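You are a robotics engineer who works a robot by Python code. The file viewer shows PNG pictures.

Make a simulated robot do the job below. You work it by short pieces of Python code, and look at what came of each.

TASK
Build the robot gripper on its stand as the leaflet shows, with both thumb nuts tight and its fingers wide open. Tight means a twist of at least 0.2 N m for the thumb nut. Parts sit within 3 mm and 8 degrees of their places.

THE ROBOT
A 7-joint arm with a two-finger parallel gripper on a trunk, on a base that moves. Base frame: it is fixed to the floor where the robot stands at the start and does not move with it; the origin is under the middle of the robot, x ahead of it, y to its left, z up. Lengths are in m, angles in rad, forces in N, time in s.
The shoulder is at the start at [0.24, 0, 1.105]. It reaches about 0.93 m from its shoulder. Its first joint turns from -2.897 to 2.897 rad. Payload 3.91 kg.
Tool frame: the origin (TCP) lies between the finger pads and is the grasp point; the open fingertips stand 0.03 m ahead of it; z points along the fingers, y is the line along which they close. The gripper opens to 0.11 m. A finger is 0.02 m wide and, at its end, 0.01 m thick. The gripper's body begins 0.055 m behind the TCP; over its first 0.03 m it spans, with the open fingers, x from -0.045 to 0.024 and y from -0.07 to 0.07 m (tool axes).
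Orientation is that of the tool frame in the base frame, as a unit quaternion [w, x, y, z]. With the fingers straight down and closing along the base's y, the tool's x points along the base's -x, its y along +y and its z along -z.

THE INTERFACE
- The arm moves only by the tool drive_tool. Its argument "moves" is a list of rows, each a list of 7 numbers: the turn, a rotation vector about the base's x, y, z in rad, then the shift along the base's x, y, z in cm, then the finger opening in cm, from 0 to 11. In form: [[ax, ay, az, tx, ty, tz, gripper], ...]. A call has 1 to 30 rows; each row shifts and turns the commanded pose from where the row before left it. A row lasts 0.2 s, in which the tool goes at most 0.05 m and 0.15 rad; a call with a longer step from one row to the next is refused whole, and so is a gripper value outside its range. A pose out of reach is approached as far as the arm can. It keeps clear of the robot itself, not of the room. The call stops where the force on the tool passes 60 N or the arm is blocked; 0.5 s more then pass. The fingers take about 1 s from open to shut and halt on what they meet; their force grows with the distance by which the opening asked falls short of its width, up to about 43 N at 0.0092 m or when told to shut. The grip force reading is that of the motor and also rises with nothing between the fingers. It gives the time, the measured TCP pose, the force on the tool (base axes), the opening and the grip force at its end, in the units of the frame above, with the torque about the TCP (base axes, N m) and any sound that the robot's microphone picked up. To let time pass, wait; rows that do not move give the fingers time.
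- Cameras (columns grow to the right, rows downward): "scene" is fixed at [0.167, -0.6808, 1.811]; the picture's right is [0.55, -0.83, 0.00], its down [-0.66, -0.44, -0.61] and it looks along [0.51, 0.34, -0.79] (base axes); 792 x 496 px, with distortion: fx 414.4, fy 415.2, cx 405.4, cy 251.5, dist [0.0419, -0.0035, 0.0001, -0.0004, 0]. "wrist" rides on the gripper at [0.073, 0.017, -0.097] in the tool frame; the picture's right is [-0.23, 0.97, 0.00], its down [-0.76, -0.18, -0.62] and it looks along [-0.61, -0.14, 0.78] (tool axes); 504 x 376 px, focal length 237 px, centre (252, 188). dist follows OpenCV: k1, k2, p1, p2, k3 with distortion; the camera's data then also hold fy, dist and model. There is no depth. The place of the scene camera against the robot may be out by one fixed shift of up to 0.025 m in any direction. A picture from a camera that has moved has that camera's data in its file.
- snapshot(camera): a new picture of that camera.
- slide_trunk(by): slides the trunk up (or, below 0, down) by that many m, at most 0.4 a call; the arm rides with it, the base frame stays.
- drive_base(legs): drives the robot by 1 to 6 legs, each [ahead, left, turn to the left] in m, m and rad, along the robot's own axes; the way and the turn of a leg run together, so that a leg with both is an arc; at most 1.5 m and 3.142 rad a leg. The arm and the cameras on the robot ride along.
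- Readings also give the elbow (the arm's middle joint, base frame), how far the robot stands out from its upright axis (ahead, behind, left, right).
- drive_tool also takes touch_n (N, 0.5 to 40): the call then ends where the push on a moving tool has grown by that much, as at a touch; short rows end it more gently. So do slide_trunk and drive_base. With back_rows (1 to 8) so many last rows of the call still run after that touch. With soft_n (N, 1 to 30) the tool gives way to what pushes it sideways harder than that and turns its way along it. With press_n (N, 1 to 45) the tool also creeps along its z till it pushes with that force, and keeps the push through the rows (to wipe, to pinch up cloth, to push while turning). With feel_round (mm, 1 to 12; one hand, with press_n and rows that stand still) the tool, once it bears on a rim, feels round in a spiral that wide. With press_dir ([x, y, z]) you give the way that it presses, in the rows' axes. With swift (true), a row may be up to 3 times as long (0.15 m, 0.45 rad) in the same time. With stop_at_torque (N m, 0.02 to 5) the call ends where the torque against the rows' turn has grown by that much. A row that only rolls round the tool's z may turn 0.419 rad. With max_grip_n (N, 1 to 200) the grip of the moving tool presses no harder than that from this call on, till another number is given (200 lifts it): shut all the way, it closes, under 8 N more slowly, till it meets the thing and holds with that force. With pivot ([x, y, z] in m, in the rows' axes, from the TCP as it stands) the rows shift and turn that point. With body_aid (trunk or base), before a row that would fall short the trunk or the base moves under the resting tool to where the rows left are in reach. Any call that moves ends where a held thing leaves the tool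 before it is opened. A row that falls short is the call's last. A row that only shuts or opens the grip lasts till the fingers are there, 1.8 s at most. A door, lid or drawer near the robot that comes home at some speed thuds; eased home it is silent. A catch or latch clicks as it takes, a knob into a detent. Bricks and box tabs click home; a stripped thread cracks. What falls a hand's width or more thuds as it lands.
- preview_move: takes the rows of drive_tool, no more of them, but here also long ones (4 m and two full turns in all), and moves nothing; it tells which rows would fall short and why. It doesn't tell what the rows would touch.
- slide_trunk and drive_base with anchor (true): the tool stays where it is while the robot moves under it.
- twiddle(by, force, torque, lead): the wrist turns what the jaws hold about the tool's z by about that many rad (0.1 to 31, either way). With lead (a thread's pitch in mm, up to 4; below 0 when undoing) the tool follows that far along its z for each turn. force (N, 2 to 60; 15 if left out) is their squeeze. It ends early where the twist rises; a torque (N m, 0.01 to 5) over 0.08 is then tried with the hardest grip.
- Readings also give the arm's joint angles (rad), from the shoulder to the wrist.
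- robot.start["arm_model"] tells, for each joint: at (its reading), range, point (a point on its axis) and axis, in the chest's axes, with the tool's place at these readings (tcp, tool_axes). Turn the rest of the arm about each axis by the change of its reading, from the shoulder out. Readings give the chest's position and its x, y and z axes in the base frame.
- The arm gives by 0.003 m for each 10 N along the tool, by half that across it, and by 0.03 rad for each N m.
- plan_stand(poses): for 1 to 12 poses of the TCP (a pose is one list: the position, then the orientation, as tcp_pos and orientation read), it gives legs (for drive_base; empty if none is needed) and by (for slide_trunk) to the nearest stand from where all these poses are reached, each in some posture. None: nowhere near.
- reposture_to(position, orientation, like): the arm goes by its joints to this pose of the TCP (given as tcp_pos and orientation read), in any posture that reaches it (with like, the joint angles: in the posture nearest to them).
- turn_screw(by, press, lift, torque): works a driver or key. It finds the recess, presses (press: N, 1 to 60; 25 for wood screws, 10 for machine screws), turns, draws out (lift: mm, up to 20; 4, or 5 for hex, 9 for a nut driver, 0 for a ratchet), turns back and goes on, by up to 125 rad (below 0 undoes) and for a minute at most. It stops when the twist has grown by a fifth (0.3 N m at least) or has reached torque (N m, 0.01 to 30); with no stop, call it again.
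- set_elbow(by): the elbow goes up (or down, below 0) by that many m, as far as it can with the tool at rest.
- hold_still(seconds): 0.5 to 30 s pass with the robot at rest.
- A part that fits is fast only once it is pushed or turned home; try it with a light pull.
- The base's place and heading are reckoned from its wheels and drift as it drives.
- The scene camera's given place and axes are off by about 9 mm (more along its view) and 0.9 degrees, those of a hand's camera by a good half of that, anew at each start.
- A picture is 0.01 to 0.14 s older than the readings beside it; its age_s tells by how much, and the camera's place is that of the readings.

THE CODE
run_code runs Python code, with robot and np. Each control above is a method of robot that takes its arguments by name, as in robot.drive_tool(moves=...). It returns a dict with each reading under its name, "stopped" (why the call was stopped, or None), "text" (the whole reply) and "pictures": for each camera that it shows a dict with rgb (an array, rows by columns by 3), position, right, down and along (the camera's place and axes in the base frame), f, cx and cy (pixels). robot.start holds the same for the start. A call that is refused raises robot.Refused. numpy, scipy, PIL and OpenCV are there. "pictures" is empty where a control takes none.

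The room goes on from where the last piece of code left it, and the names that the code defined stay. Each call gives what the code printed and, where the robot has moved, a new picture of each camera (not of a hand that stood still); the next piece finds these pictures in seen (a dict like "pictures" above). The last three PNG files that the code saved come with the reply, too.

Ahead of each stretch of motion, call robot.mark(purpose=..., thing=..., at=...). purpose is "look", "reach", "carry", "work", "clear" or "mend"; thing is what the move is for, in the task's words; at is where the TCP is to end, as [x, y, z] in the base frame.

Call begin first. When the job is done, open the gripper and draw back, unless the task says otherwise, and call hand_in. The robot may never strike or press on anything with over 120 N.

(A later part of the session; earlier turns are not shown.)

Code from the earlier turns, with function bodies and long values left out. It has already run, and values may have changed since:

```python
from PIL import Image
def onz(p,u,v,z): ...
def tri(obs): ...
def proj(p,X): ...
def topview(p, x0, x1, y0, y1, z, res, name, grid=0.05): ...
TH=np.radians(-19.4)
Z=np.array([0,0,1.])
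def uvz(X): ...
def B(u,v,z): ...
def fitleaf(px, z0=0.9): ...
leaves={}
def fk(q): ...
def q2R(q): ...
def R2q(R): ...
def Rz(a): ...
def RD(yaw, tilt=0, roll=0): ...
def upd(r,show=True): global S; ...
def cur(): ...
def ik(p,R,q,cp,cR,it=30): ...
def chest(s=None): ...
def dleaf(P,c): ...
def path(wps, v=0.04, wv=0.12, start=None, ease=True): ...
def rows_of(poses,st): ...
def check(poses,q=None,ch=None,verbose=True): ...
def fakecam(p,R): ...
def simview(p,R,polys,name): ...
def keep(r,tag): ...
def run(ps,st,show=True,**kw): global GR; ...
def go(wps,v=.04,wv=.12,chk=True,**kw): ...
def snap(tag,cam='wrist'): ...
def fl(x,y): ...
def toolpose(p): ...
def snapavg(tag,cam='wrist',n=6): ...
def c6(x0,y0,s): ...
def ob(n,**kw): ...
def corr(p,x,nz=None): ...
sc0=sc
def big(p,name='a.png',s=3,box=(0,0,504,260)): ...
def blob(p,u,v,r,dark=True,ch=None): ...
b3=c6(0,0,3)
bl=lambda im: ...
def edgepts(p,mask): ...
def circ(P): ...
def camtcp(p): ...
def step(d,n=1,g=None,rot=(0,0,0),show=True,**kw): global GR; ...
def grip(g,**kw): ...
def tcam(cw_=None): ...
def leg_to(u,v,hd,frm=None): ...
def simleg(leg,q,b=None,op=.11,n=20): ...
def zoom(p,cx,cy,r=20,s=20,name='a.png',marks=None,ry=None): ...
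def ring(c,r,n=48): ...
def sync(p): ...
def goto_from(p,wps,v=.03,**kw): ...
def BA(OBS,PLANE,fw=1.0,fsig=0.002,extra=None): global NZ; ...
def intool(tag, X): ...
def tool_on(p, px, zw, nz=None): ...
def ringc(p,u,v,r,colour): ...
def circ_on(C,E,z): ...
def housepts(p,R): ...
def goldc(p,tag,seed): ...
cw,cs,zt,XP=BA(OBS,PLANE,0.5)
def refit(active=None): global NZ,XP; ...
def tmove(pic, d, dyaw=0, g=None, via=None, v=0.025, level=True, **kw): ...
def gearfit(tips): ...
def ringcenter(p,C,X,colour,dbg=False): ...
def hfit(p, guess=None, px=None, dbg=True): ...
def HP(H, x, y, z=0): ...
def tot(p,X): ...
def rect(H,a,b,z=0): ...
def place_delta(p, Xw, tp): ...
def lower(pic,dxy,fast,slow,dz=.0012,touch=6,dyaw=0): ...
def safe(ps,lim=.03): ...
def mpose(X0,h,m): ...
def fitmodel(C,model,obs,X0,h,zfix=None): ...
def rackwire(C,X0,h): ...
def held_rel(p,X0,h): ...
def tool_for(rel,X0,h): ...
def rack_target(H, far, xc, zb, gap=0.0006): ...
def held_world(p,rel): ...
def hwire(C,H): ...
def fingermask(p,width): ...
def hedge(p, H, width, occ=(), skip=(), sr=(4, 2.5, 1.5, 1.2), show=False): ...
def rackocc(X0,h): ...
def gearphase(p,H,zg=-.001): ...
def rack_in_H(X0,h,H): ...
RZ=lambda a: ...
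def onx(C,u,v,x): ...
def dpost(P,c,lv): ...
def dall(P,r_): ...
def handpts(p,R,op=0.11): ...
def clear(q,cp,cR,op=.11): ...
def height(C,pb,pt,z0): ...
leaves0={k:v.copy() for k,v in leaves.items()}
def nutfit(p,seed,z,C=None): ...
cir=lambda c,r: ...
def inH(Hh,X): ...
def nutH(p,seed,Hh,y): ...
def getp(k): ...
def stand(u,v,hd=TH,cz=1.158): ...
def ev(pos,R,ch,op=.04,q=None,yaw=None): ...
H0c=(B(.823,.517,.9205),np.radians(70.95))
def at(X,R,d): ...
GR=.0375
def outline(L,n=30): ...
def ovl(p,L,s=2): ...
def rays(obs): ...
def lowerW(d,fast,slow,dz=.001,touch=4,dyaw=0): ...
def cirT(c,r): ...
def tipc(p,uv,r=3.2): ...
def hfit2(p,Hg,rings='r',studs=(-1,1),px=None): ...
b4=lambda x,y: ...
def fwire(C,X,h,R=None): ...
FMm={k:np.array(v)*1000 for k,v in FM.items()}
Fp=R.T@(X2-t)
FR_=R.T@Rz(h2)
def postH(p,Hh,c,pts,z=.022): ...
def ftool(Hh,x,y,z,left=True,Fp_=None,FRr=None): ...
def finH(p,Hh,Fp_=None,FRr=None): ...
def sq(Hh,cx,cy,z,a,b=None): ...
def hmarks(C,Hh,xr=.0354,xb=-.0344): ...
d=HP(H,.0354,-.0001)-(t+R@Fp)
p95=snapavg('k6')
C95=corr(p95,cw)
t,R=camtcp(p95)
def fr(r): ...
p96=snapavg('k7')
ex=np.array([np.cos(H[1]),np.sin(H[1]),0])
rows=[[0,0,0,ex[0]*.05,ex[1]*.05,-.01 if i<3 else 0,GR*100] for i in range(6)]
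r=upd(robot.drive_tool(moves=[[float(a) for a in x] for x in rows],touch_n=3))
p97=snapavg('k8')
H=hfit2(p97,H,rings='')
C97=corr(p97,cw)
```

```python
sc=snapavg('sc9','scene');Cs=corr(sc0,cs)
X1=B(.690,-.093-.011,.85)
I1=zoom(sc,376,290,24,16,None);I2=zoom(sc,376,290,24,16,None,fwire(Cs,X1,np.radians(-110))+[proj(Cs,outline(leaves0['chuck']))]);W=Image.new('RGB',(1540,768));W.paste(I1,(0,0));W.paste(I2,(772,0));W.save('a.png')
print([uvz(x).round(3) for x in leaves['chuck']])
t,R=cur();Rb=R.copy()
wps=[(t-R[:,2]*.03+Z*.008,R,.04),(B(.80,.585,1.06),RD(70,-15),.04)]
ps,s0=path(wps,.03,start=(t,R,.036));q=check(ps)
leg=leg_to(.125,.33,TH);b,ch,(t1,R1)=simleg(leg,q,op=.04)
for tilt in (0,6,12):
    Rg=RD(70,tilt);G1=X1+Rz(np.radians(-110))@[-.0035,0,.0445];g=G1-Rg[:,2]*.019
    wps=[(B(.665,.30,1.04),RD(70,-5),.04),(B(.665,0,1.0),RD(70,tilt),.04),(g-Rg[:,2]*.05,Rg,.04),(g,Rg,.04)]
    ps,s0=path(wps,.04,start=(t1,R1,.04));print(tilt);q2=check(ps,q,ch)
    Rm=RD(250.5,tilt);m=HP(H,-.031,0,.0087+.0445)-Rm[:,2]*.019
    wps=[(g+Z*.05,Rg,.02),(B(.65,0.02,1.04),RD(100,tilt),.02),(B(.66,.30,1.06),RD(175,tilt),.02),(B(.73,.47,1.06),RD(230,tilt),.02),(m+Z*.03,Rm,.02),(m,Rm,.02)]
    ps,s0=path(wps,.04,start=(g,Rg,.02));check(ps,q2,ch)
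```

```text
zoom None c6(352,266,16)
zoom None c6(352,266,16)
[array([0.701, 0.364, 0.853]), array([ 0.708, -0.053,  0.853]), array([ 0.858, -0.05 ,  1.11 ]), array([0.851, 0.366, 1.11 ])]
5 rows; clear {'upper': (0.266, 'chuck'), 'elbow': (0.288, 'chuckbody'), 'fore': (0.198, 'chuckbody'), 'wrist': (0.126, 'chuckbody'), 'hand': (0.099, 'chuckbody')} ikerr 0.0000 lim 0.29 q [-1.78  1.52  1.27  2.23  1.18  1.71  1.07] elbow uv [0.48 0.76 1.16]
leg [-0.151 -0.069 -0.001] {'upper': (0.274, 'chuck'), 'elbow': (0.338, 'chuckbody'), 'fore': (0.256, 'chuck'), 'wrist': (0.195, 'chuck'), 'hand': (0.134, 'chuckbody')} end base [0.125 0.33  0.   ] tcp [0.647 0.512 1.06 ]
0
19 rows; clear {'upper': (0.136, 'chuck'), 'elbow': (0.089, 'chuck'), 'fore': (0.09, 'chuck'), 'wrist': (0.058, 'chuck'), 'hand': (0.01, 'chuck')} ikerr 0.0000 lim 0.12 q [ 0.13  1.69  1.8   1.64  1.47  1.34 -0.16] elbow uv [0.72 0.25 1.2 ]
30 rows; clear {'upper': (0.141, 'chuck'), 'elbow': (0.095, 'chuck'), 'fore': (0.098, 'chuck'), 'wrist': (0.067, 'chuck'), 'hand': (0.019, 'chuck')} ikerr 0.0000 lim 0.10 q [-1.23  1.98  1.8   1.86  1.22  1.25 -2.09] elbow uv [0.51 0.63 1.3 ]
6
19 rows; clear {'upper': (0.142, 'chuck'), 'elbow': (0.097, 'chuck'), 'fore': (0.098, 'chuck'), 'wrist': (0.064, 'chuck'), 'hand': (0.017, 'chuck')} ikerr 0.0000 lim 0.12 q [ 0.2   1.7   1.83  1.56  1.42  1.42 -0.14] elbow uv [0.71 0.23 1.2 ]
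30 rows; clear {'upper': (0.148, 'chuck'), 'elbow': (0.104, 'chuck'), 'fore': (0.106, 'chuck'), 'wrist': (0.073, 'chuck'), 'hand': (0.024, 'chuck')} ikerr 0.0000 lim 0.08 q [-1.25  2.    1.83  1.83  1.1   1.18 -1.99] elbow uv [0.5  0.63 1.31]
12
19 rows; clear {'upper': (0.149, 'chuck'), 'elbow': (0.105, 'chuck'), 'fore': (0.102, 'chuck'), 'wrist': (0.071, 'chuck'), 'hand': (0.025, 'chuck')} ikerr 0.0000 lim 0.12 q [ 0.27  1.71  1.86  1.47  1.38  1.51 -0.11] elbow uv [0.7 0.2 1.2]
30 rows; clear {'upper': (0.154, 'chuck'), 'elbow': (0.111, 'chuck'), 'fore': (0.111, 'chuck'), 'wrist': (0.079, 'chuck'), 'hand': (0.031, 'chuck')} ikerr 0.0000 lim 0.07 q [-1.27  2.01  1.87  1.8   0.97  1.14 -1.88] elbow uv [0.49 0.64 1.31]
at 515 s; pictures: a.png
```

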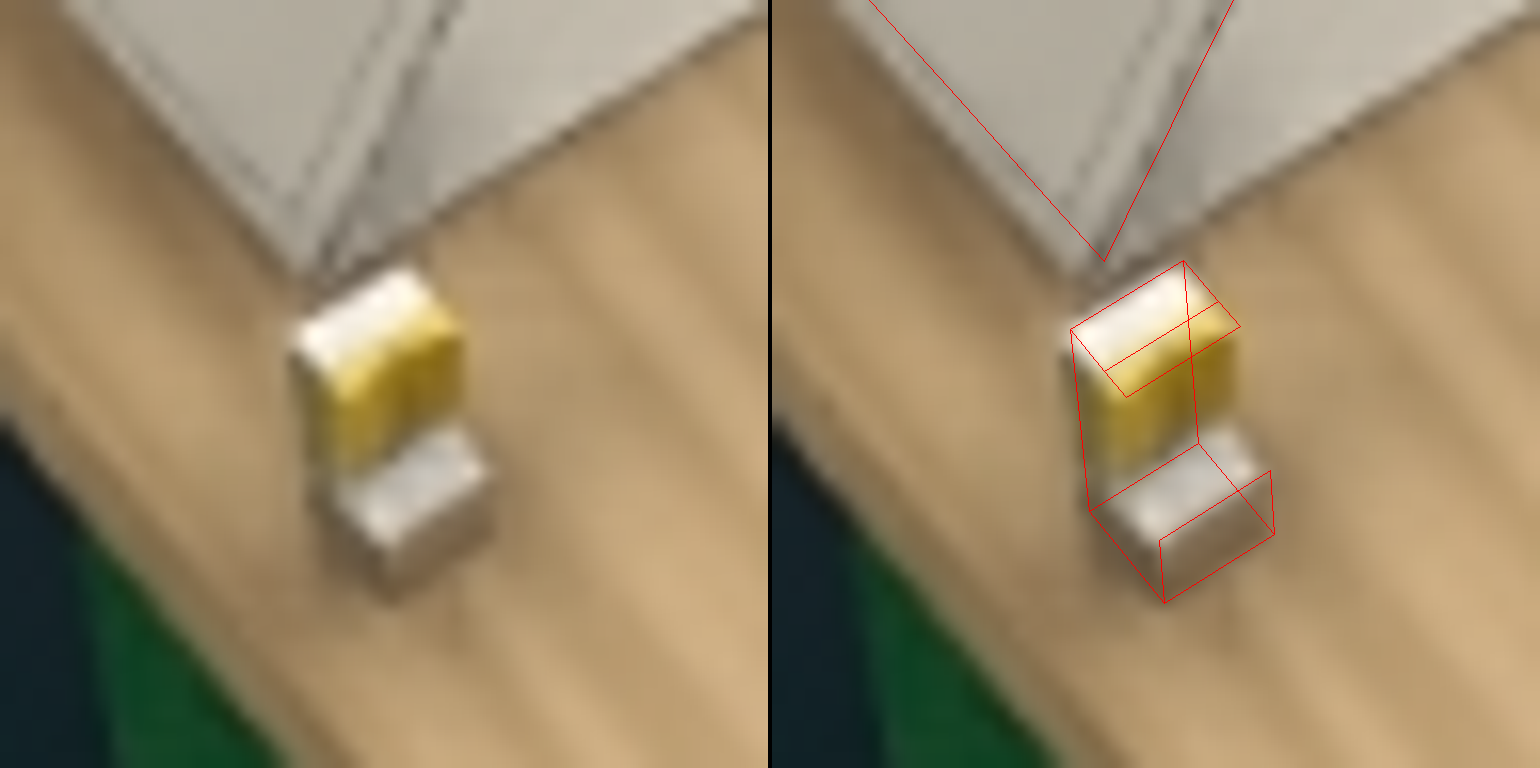

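```python
t,R=cur()
robot.mark(purpose='clear',thing='finger',at=[float(a) for a in B(.80,.585,1.06)])
r=grip(.036)
wps=[(t-R[:,2]*.03+Z*.008,R,.04),(B(.80,.585,1.06),RD(70,-15),.04)]
ps,s0=path(wps,.03);ps.append(ps[-1]);q=check(ps);r=run(ps,s0)
p98=snapavg('k9');big(p98,box=(100,0,400,250),s=4)
H=hfit2(p98,H,rings='')
```

```text
tcp [0.9657 0.2596 0.992 ] uv [0.8246 0.5656 0.992 ] F [1.7, -0.7, -0.1] M [-0.02, -0.03, 0.03] w 0.0359 gf 0.1 stop None t 516.0
6 rows; clear {'upper': (0.266, 'chuck'), 'elbow': (0.288, 'chuckbody'), 'fore': (0.198, 'chuckbody'), 'wrist': (0.126, 'chuckbody'), 'hand': (0.099, 'chuckbody')} ikerr 0.0000 lim 0.29 q [-1.78  1.52  1.27  2.23  1.18  1.71  1.07] elbow uv [0.48 0.76 1.16]
tcp [0.9498 0.2876 1.0598] uv [0.8003 0.5868 1.0598] F [0.4, -0.7, -0.5] M [0.03, -0.01, 0.03] w 0.0401 gf 0.0 stop None t 517.5
housing [0.8246 0.5194 0.9201] hd 70.38 res [ 0.  0. -0.  0.]
at 518 s; pictures: scene, wrist, a.png
```

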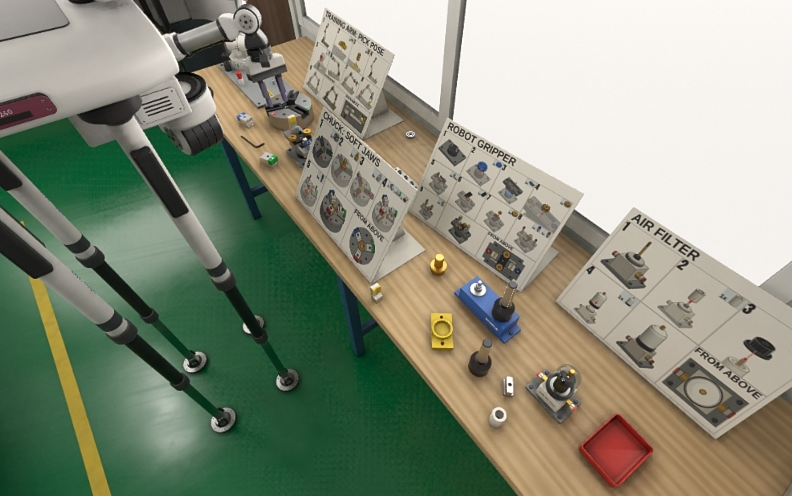

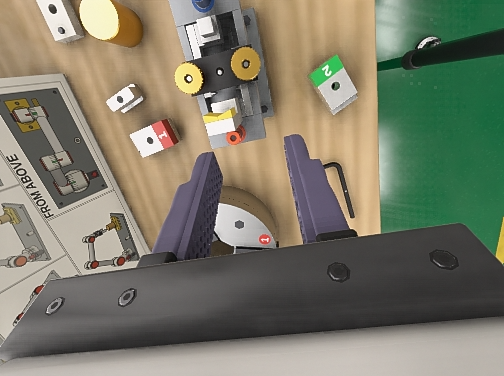

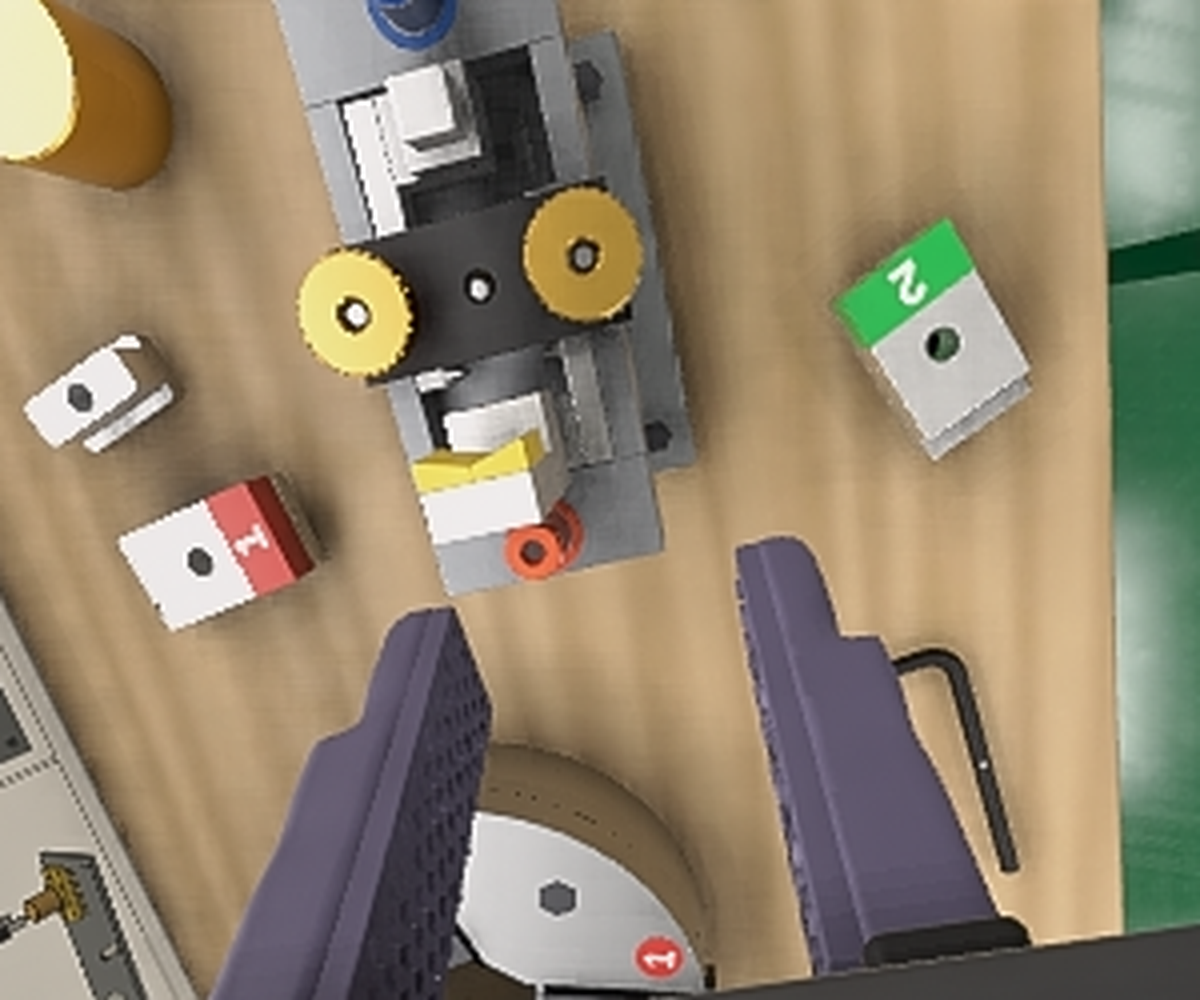

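```python
X1=B(.690,-.104+.004,.85);Rg=RD(70,12);G1=X1+Rz(np.radians(-110))@[-.0035,0,.0445];g=G1-Rg[:,2]*.019
robot.mark(purpose='reach',thing='second finger',at=[float(a) for a in g])
r=upd(robot.drive_base(legs=[leg_to(.125,.33,TH)]));print(r['robot x, y, heading'],uvz([*r['robot x, y, heading'][:2],0]))
p99=snapavg('j1')
wps=[(B(.665,.30,1.05),RD(70,-5),.04),(B(.668,0,1.02),RD(70,10),.04),(g-Rg[:,2]*.055,Rg,.04)]
ps,s0=path(wps,.04);ps.append(ps[-1]);q2=check(ps);safe(ps,.03);r=run(ps,s0)
p100=snapavg('j2');big(p100,box=(0,0,504,300))
```

```text
tcp [0.788  0.274  1.0615] uv [0.6522 0.5202 1.0615] F [-0.3, -0.2, 0.5] M [0.0, 0.02, -0.01] w 0.0401 gf 0.1 stop None t 519.2
[0.2355, 0.2698, -0.332] [0.13251186 0.33270542 0.        ]
19 rows; clear {'upper': (0.166, 'chuck'), 'elbow': (0.127, 'chuck'), 'fore': (0.128, 'chuck'), 'wrist': (0.097, 'chuck'), 'hand': (0.049, 'chuck')} ikerr 0.0000 lim 0.11 q [ 0.31  1.8   1.83  1.45  1.29  1.56 -0.1 ] elbow uv [0.7  0.2  1.24]
tcp [ 0.6148 -0.3331  0.9665] uv [ 0.6905 -0.11    0.9665] F [-0.4, 0.7, 0.6] M [0.02, -0.02, -0.03] w 0.0401 gf 0.0 stop None t 523.8
at 524 s; pictures: scene, wrist, a.png
```

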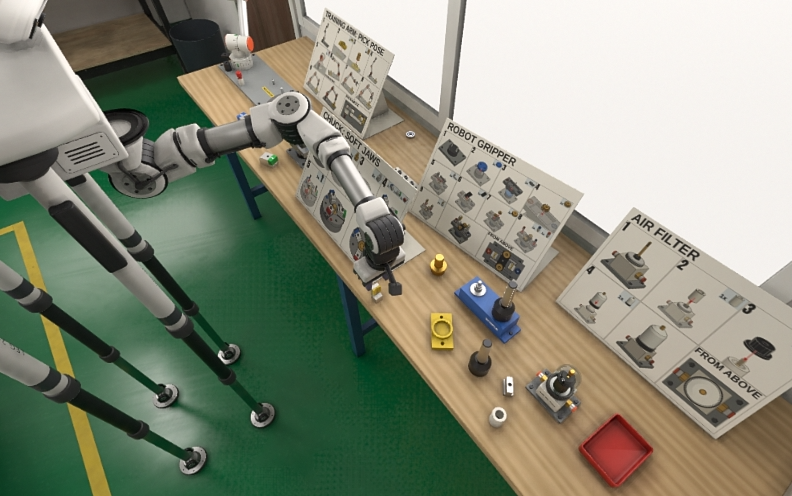

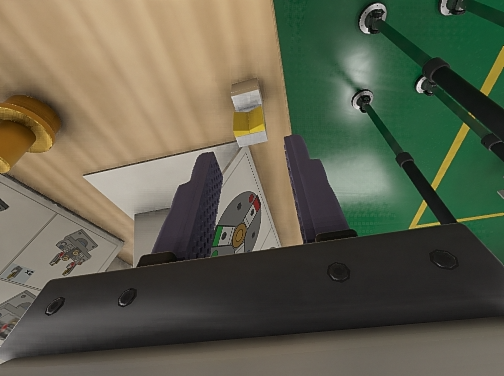

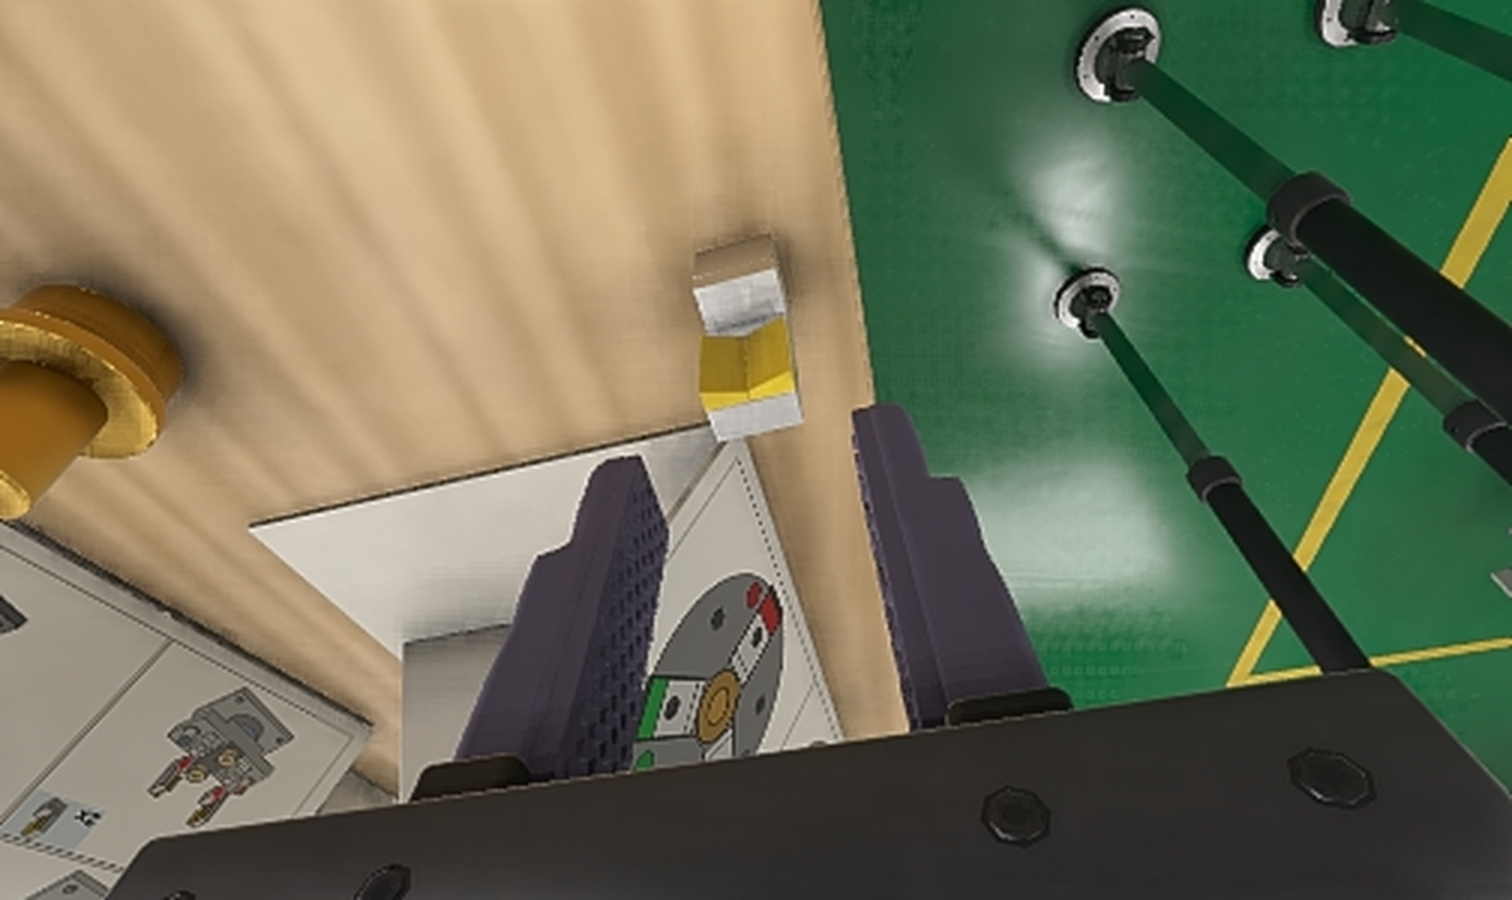

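```python
C100=corr(p100,cw)
I1=zoom(p100,248,112,26,14,None,ry=40);I2=zoom(p100,248,112,26,14,None,fwire(C100,X1,np.radians(-110)),ry=40);W=Image.new('RGB',(1460,1120));W.paste(I1,(0,0));W.paste(I2,(732,0));W.save('a.png')
print('leaf foot',uvz(onz(C100,*b3(249,526),.852)).round(4),uvz(onz(C100,*b3(700,427),.852)).round(4),uvz(onz(C100,*b3(842,735),.853)).round(4))
```

```text
zoom None c6(222,72,14)
zoom None c6(222,72,14)
leaf foot [ 0.8957 -0.0505  0.852 ] [ 0.7174 -0.0516  0.852 ] [0.7025 0.1891 0.853 ]
at 524 s; pictures: a.png
```

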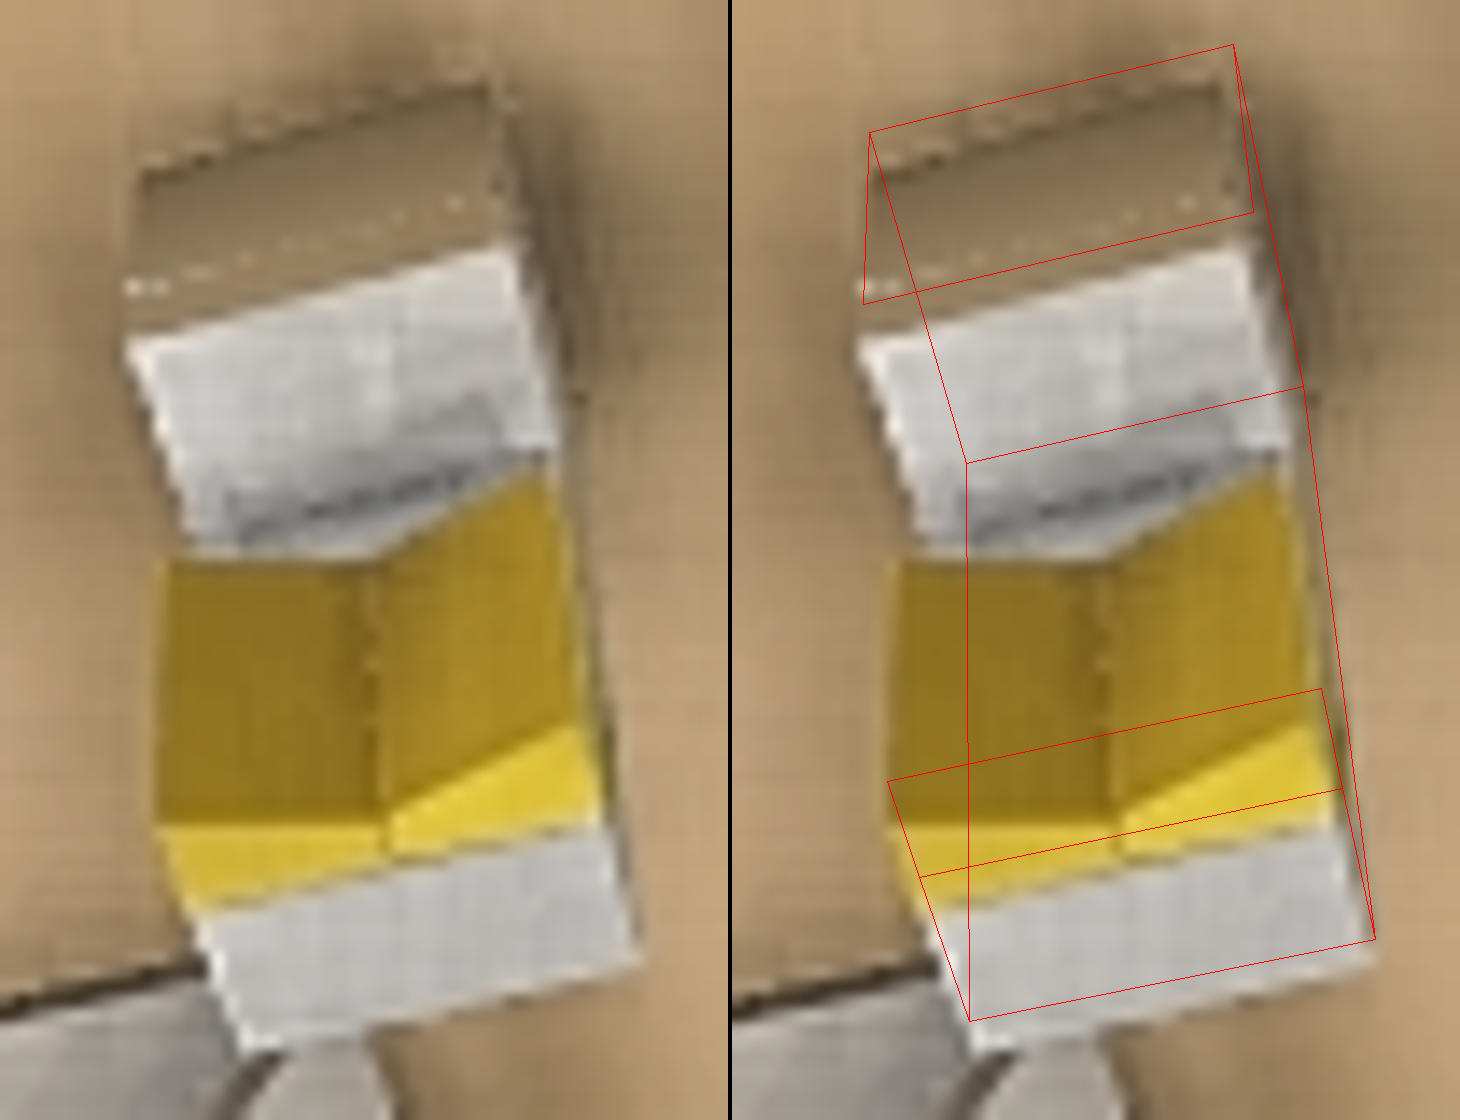

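```python
c=c6(222,72,14)
obs=dict(tbL=c(244,1056),tbR=c(643,965),tfL=c(192,918),tfR=c(608,820),pL=c(156,826),pR=c(581,720),sL=c(123,342),sR=c(518,248),bfL=c(136,178),bfR=c(495,82))
X1,h1=fitmodel(C100,FMm,obs,X1,np.radians(-110),zfix=.85)
print({k:(proj(C100,mpose(X1,h1,FMm[k]))[0]-obs[k]).round(2) for k in obs})
Rg=RD(np.degrees(h1)+180,12);G1=X1+Rz(h1)@[-.0035,0,.0445];g=G1-Rg[:,2]*.019
t,R=camtcp(p100);print(tot(p100,G1).round(4))
ps,s0=path([(g-Rg[:,2]*.025,Rg,.038),(g,Rg,.038)],.015,start=(t,R,GR));ps.append(ps[-1]);check(ps);safe(ps,.015)
r=run(ps,s0)
p101=snapavg('j3');C101=corr(p101,cw)
I1=zoom(p101,250,150,48,8,None,ry=60);I2=zoom(p101,250,150,48,8,None,fwire(C101,X1,h1),ry=60);W=Image.new('RGB',(1540,960));W.paste(I1,(0,0));W.paste(I2,(772,0));W.save('a.png')
```

```text
fit [ 0.6906 -0.0978  0.8499] hd -108.53 rms 0.19
{'tbL': array([0.02, 0.03]), 'tbR': array([0.09, 0.15]), 'tfL': array([-0.07, -0.13]), 'tfR': array([-0.06,  0.01]), 'pL': array([-0.02, -0.18]), 'pR': array([0.11, 0.2 ]), 'sL': array([0.46, 0.41]), 'sR': array([-0.35, -0.01]), 'bfL': array([-0.05, -0.2 ]), 'bfR': array([-0.09, -0.24])}
[ 0.001  -0.0007  0.0747]
6 rows; clear {'upper': (0.142, 'chuck'), 'elbow': (0.099, 'chuck'), 'fore': (0.099, 'chuck'), 'wrist': (0.066, 'chuck'), 'hand': (0.018, 'chuck')} ikerr 0.0001 lim 0.39 q [ 0.28  1.71  1.85  1.49  1.37  1.51 -0.15] elbow uv [0.71 0.21 1.2 ]
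tcp [ 0.6203 -0.3241  0.9129] uv [ 0.6927 -0.0997  0.9129] F [-0.6, -0.6, -0.7] M [0.02, 0.0, 0.0] w 0.038 gf 0.1 stop None t 525.3
zoom None c6(202,90,8)
zoom None c6(202,90,8)
at 525 s; pictures: scene, wrist, a.png
```

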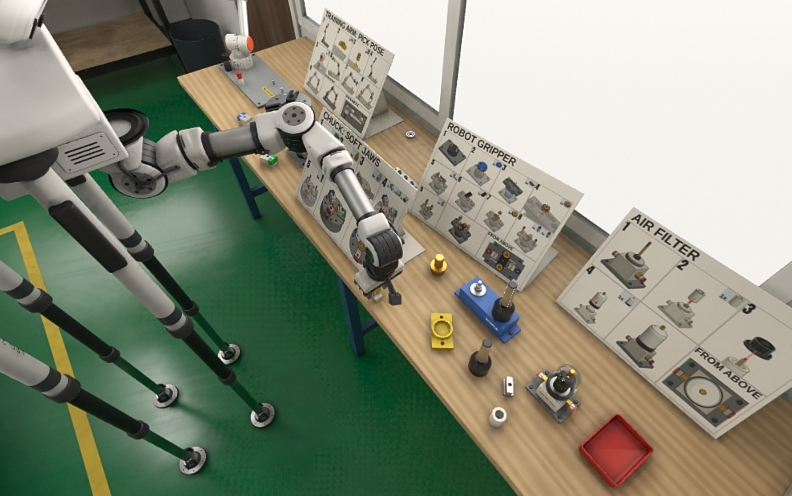

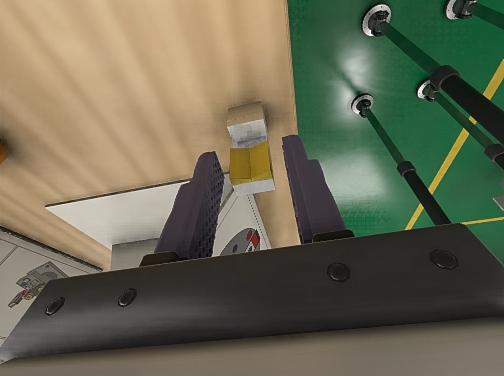

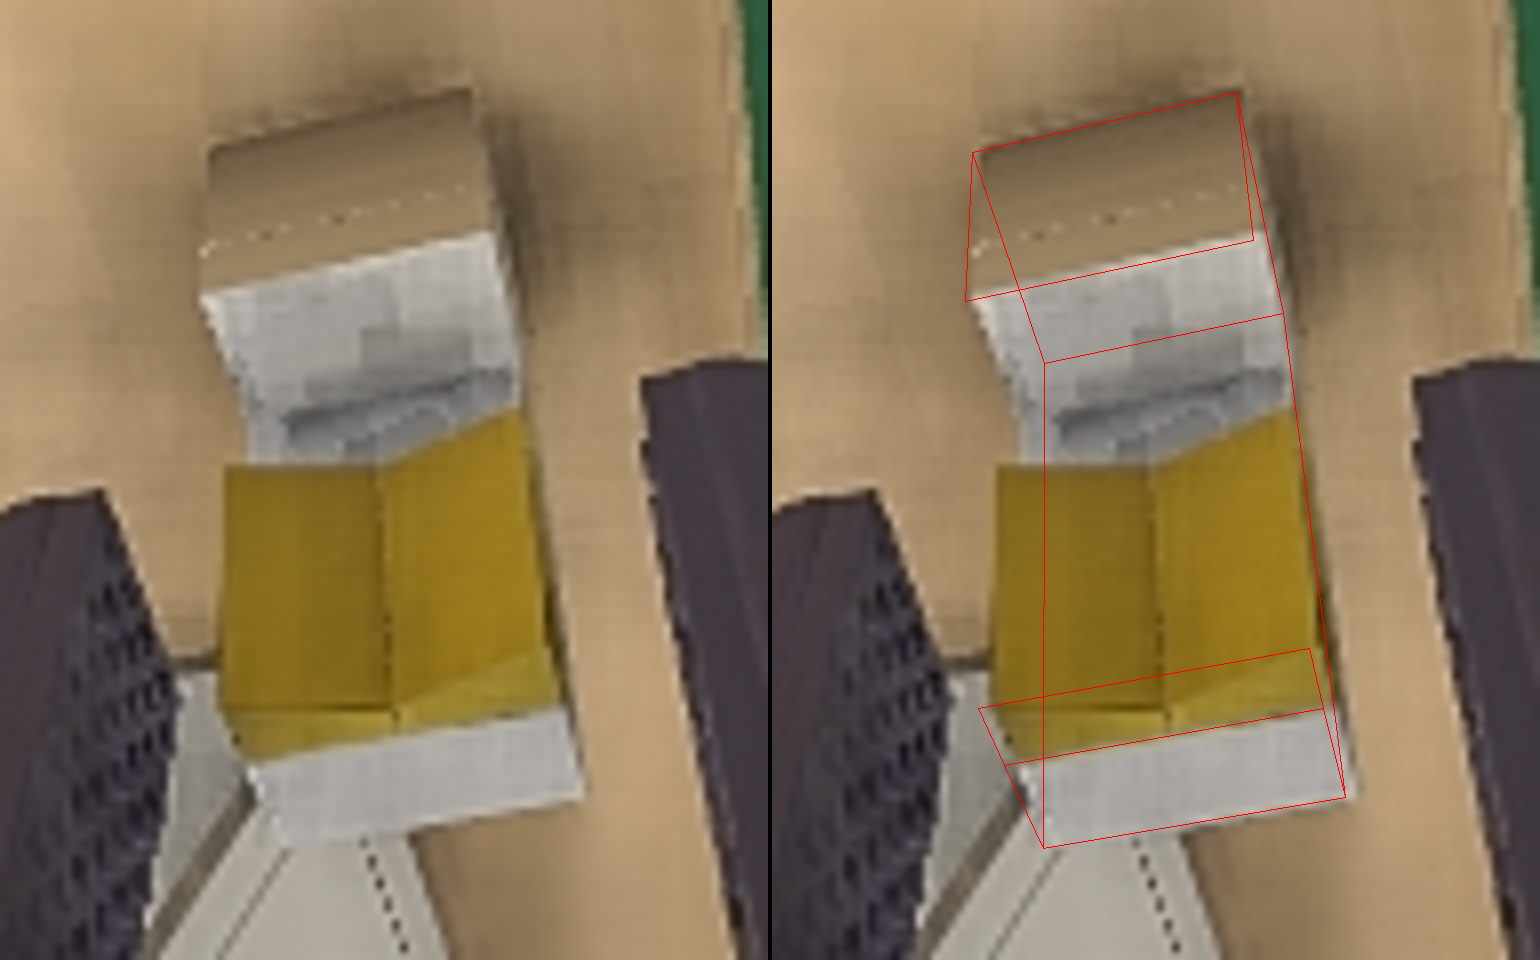

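```python
r=grip(.008)
p102=snapavg('j4');C102=corr(p102,cw)
I1=zoom(p102,250,147,32,12,None,ry=54);I2=zoom(p102,250,147,32,12,None,fwire(C102,X1,h1),ry=54);W=Image.new('RGB',(1540,1296));W.paste(I1,(0,0));W.paste(I2,(772,0));W.save('a.png')
```

```text
tcp [ 0.6202 -0.3241  0.9128] uv [ 0.6926 -0.0997  0.9128] F [-0.4, 0.9, -0.5] M [0.05, -0.03, 0.03] w 0.021 gf 43.2 stop None t 526.1
zoom None c6(218,93,12)
zoom None c6(218,93,12)
at 526 s; pictures: scene, wrist, a.png
```

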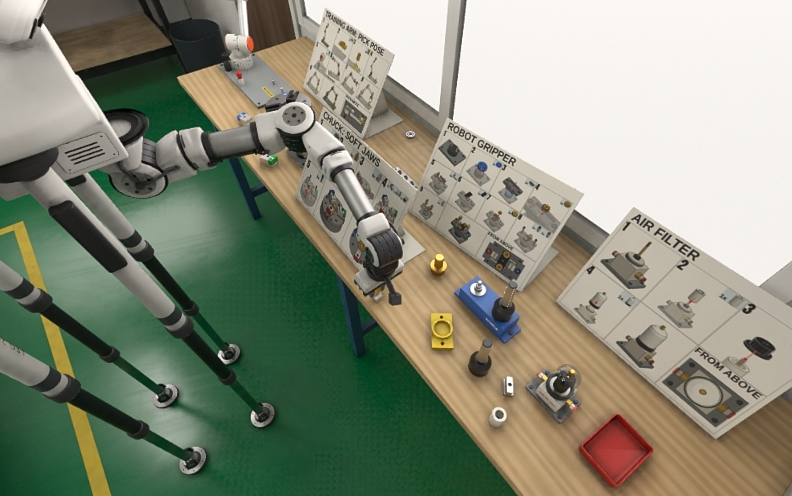

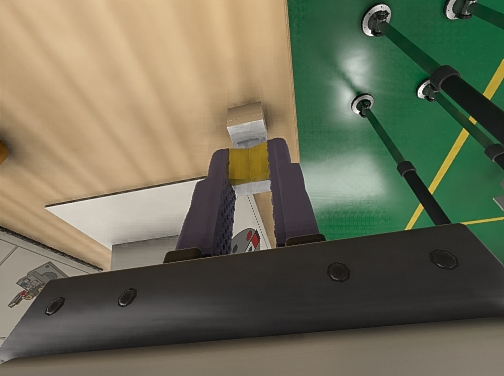

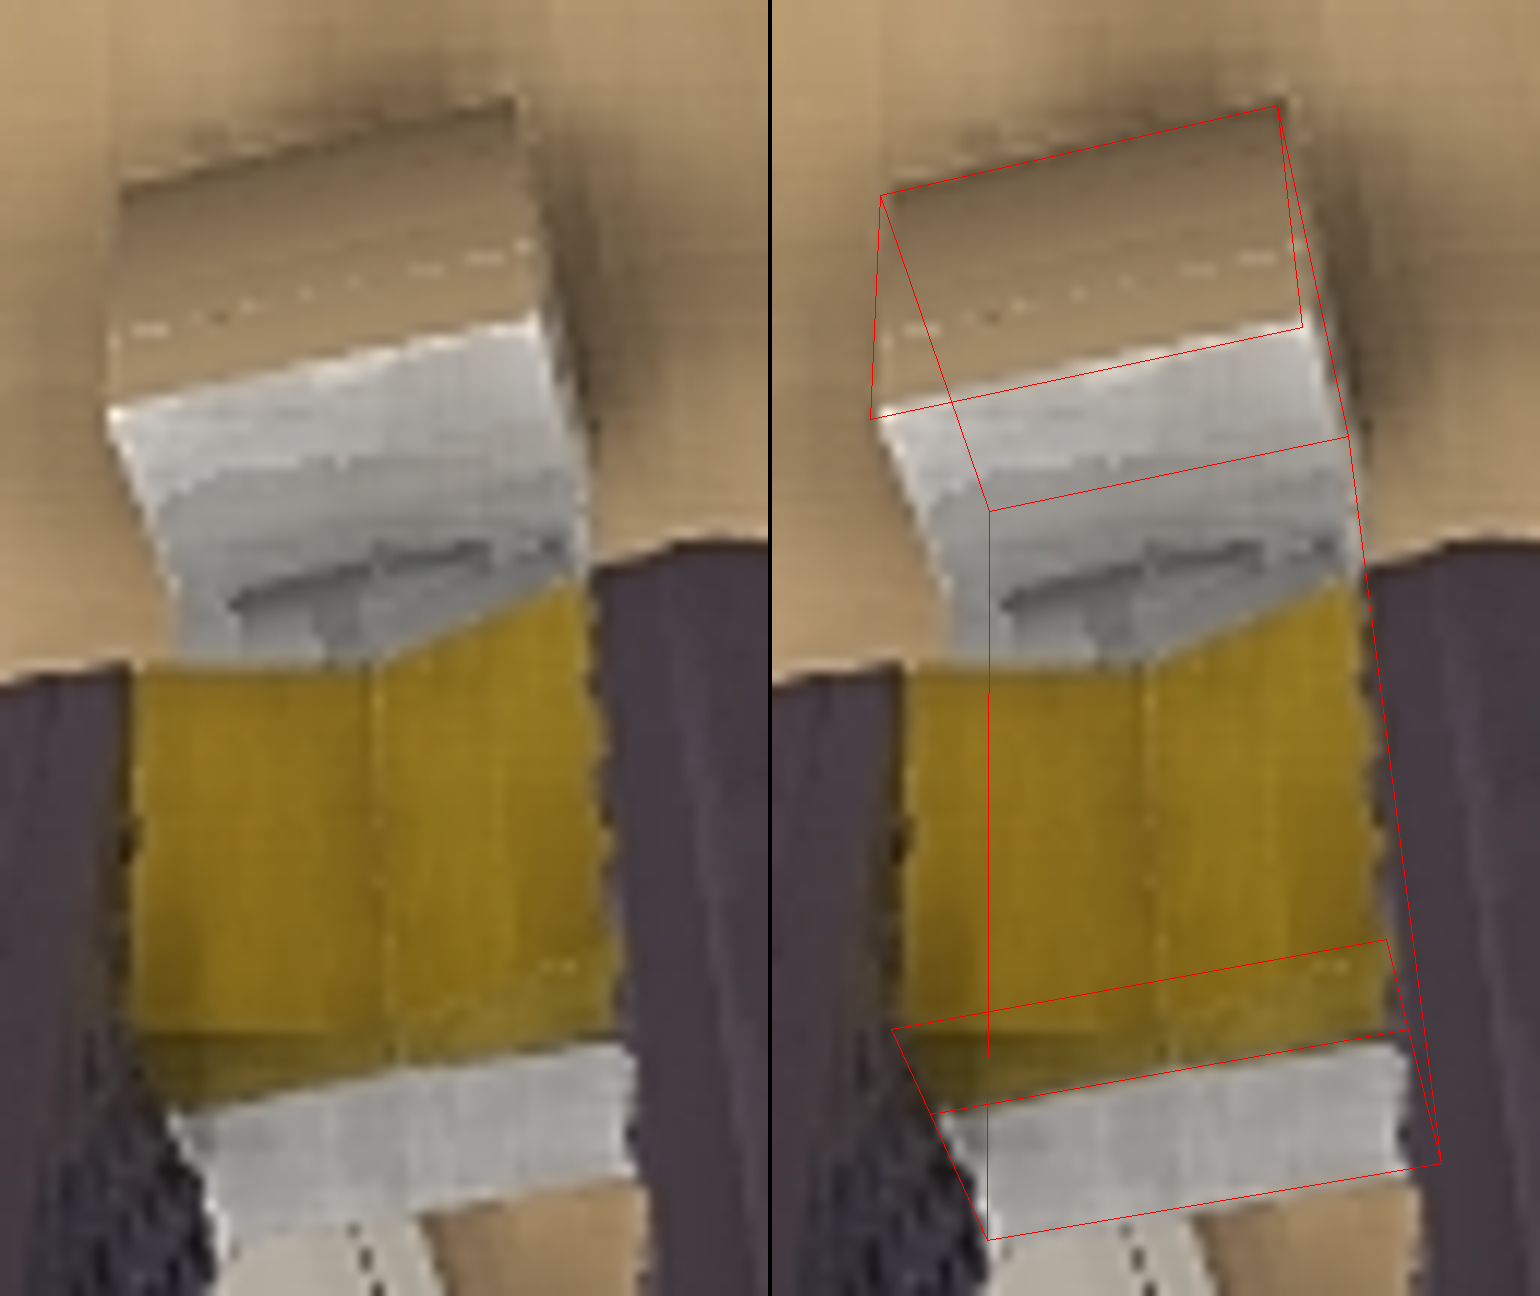

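```python
c=c6(218,93,12)
FMm2=dict(FMm);FMm2['sL']=np.array([11,11,19.5]);FMm2['sR']=np.array([11,-11,19.5])
obs=dict(tbL=c(222,1248),tfL=c(165,1118),pL=c(135,1032),sL=c(103,408),sR=c(540,315),bfL=c(116,191),bfR=c(517,101))
X1,h1=fitmodel(C102,FMm2,obs,X1,h1,zfix=.85)
print({k:(proj(C102,mpose(X1,h1,FMm2[k]))[0]-obs[k]).round(2) for k in obs})
t,R=camtcp(p102);Fp=R.T@(X1-t);FR_=R.T@Rz(h1);print(Fp.round(4),FR_.round(3))
C99=corr(p99,cw);zoom(p99,110,110,110,5,'a.png',hmarks(C99,H)+[proj(C99,cir(HP(H,0,y,.021),.013)) for y in (-.0263,.0263)])
```

```text
fit [ 0.69   -0.0986  0.8508] hd -108.61 rms 0.24
{'tbL': array([ 0.14, -0.3 ]), 'tfL': array([ 0.1 , -0.02]), 'pL': array([-0.64, -0.01]), 'sL': array([0.26, 0.16]), 'sR': array([0.12, 0.18]), 'bfL': array([-0.03, -0.07]), 'bfR': array([-0.14, -0.03])}
[0.0128 0.0004 0.061 ] [[ 0.976  0.005 -0.216]
 [ 0.005 -1.    -0.003]
 [-0.216  0.002 -0.976]]
zoom a.png c6(0,0,5)
at 526 s; pictures: a.png
```

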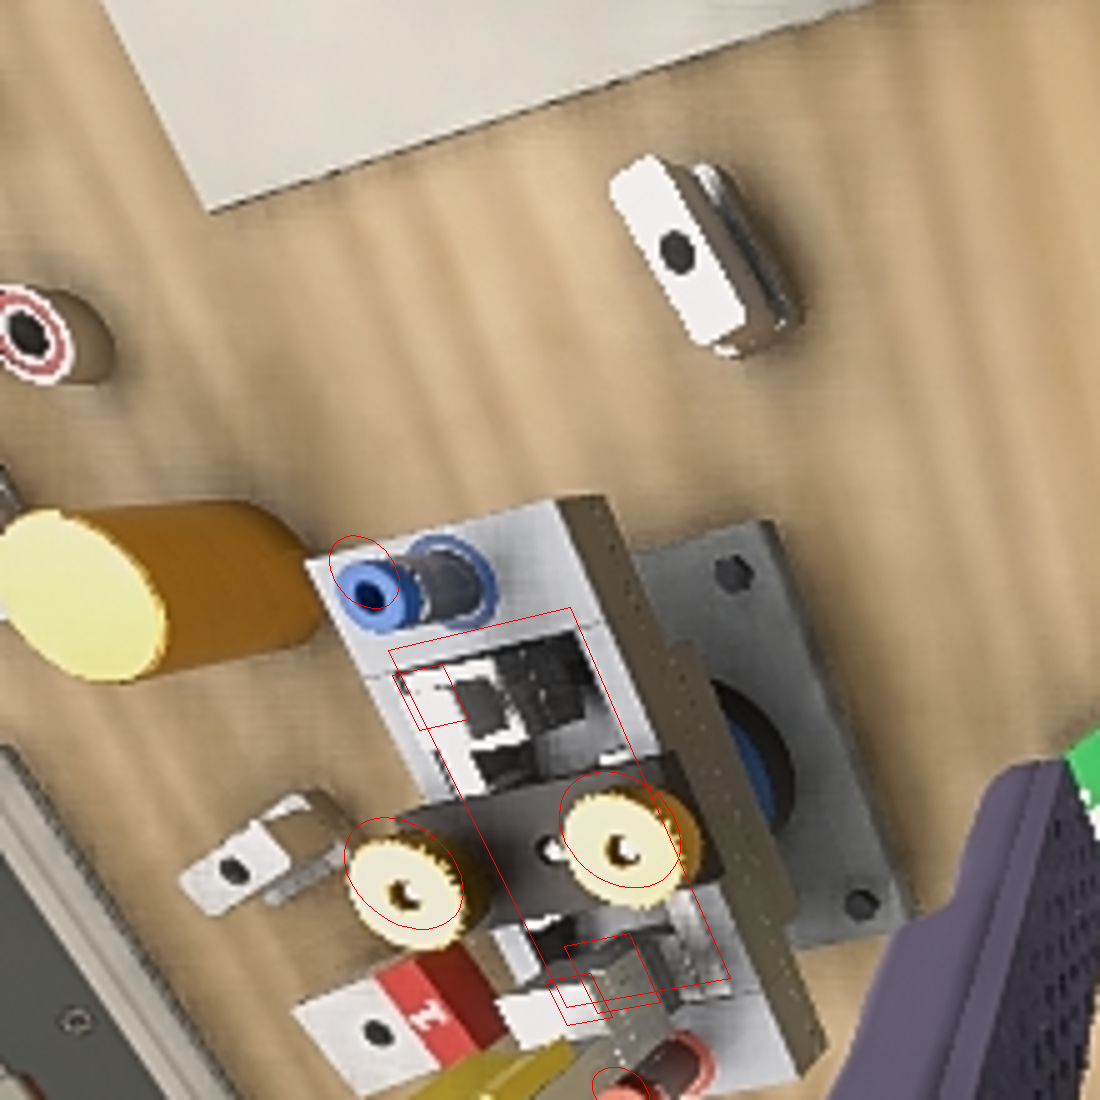

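```python
cc=c6(0,0,5)
dd=np.mean([onz(C99,*cc(*px),H[0][2]+z)-HP(H,x,y,z) for px,(x,y,z) in [((368,594),(-.0596,0,.023)),((624,849),(0,-.0263,.021)),((404,893),(0,.0263,.021))]],0);print(uvz(dd)-uvz([0,0,0]))
H=(H[0]+dd,H[1]);dE=H[0]-H0c[0];dE[2]=0
for k in leaves: leaves[k]=leaves0[k]+dE
pre,Rp=ftool(H,-.0344-.010,0,.038,left=False);fin,_=ftool(H,-.0344,0,.0087,left=False)
robot.mark(purpose='carry',thing='second finger',at=[float(a) for a in fin])
t,R=cur()
wps=[(t+Z*.04-np.array([.004,.002,0]),R,GR),(B(.652,-.03,1.02),RD(95,12),GR),(B(.655,.28,1.06),RD(172,12),GR),(B(.73,.455,1.055),RD(228,12),GR),(pre,Rp,GR)]
ps,s0=path(wps,.04,.13);ps.append(ps[-1]);q=check(ps);print(uvz(pre));check(ps[3:])
safe(ps,.015)
print(robot.preview_move(moves=rows_of(ps,s0)[:30])['text'])
```

```text
[0.00153799 0.0039254  0.        ]
28 rows; clear {'upper': (0.151, 'chuck'), 'elbow': (0.109, 'chuck'), 'fore': (0.11, 'chuck'), 'wrist': (0.081, 'chuck'), 'hand': (0.032, 'chuck')} ikerr 0.0000 lim 0.09 q [-1.27  2.03  1.79  1.83  0.95  1.18 -1.93] elbow uv [0.5  0.64 1.32]
[0.82569357 0.47959864 1.02038736]
25 rows; clear {'upper': (0.174, 'chuck'), 'elbow': (0.136, 'chuck'), 'fore': (0.144, 'chuck'), 'wrist': (0.083, 'chuck'), 'hand': (0.054, 'chuck')} ikerr 0.0000 lim 0.10 q [-1.28  2.02  1.78  1.83  0.96  1.19 -1.93] elbow uv [0.5  0.64 1.31]
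every row is in reach
at 526 s; pictures: scene, wrist
```

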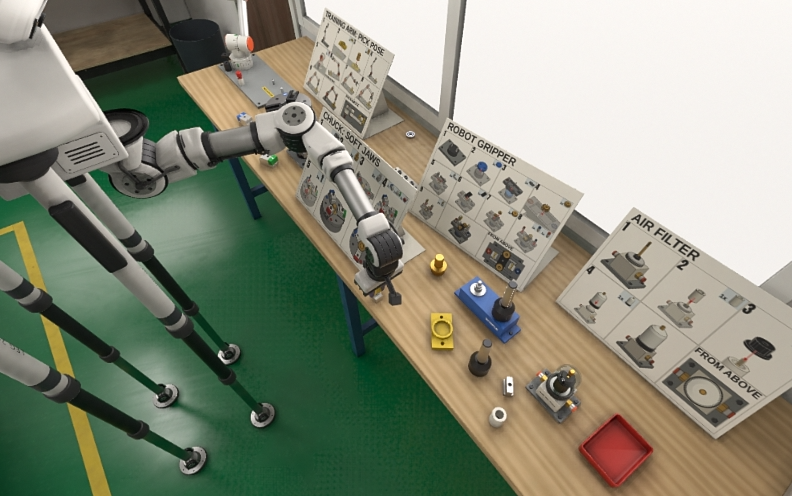

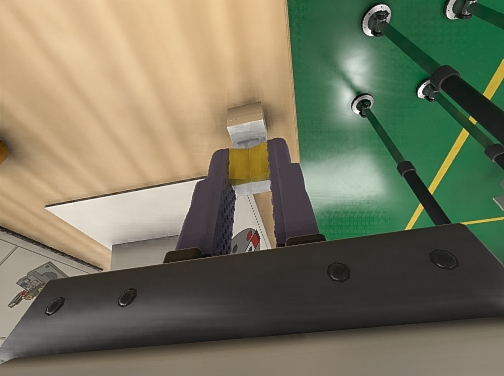

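```python
r=run(ps,s0)
p103=snapavg('j5');big(p103,box=(100,0,400,250),s=4)
```

```text
tcp [0.9363 0.1769 1.0195] uv [0.8244 0.4779 1.0195] F [-0.8, 1.1, -0.3] M [0.0, 0.02, 0.02] w 0.021 gf 43.1 stop None t 532.1
at 532 s; pictures: scene, wrist, a.png
```

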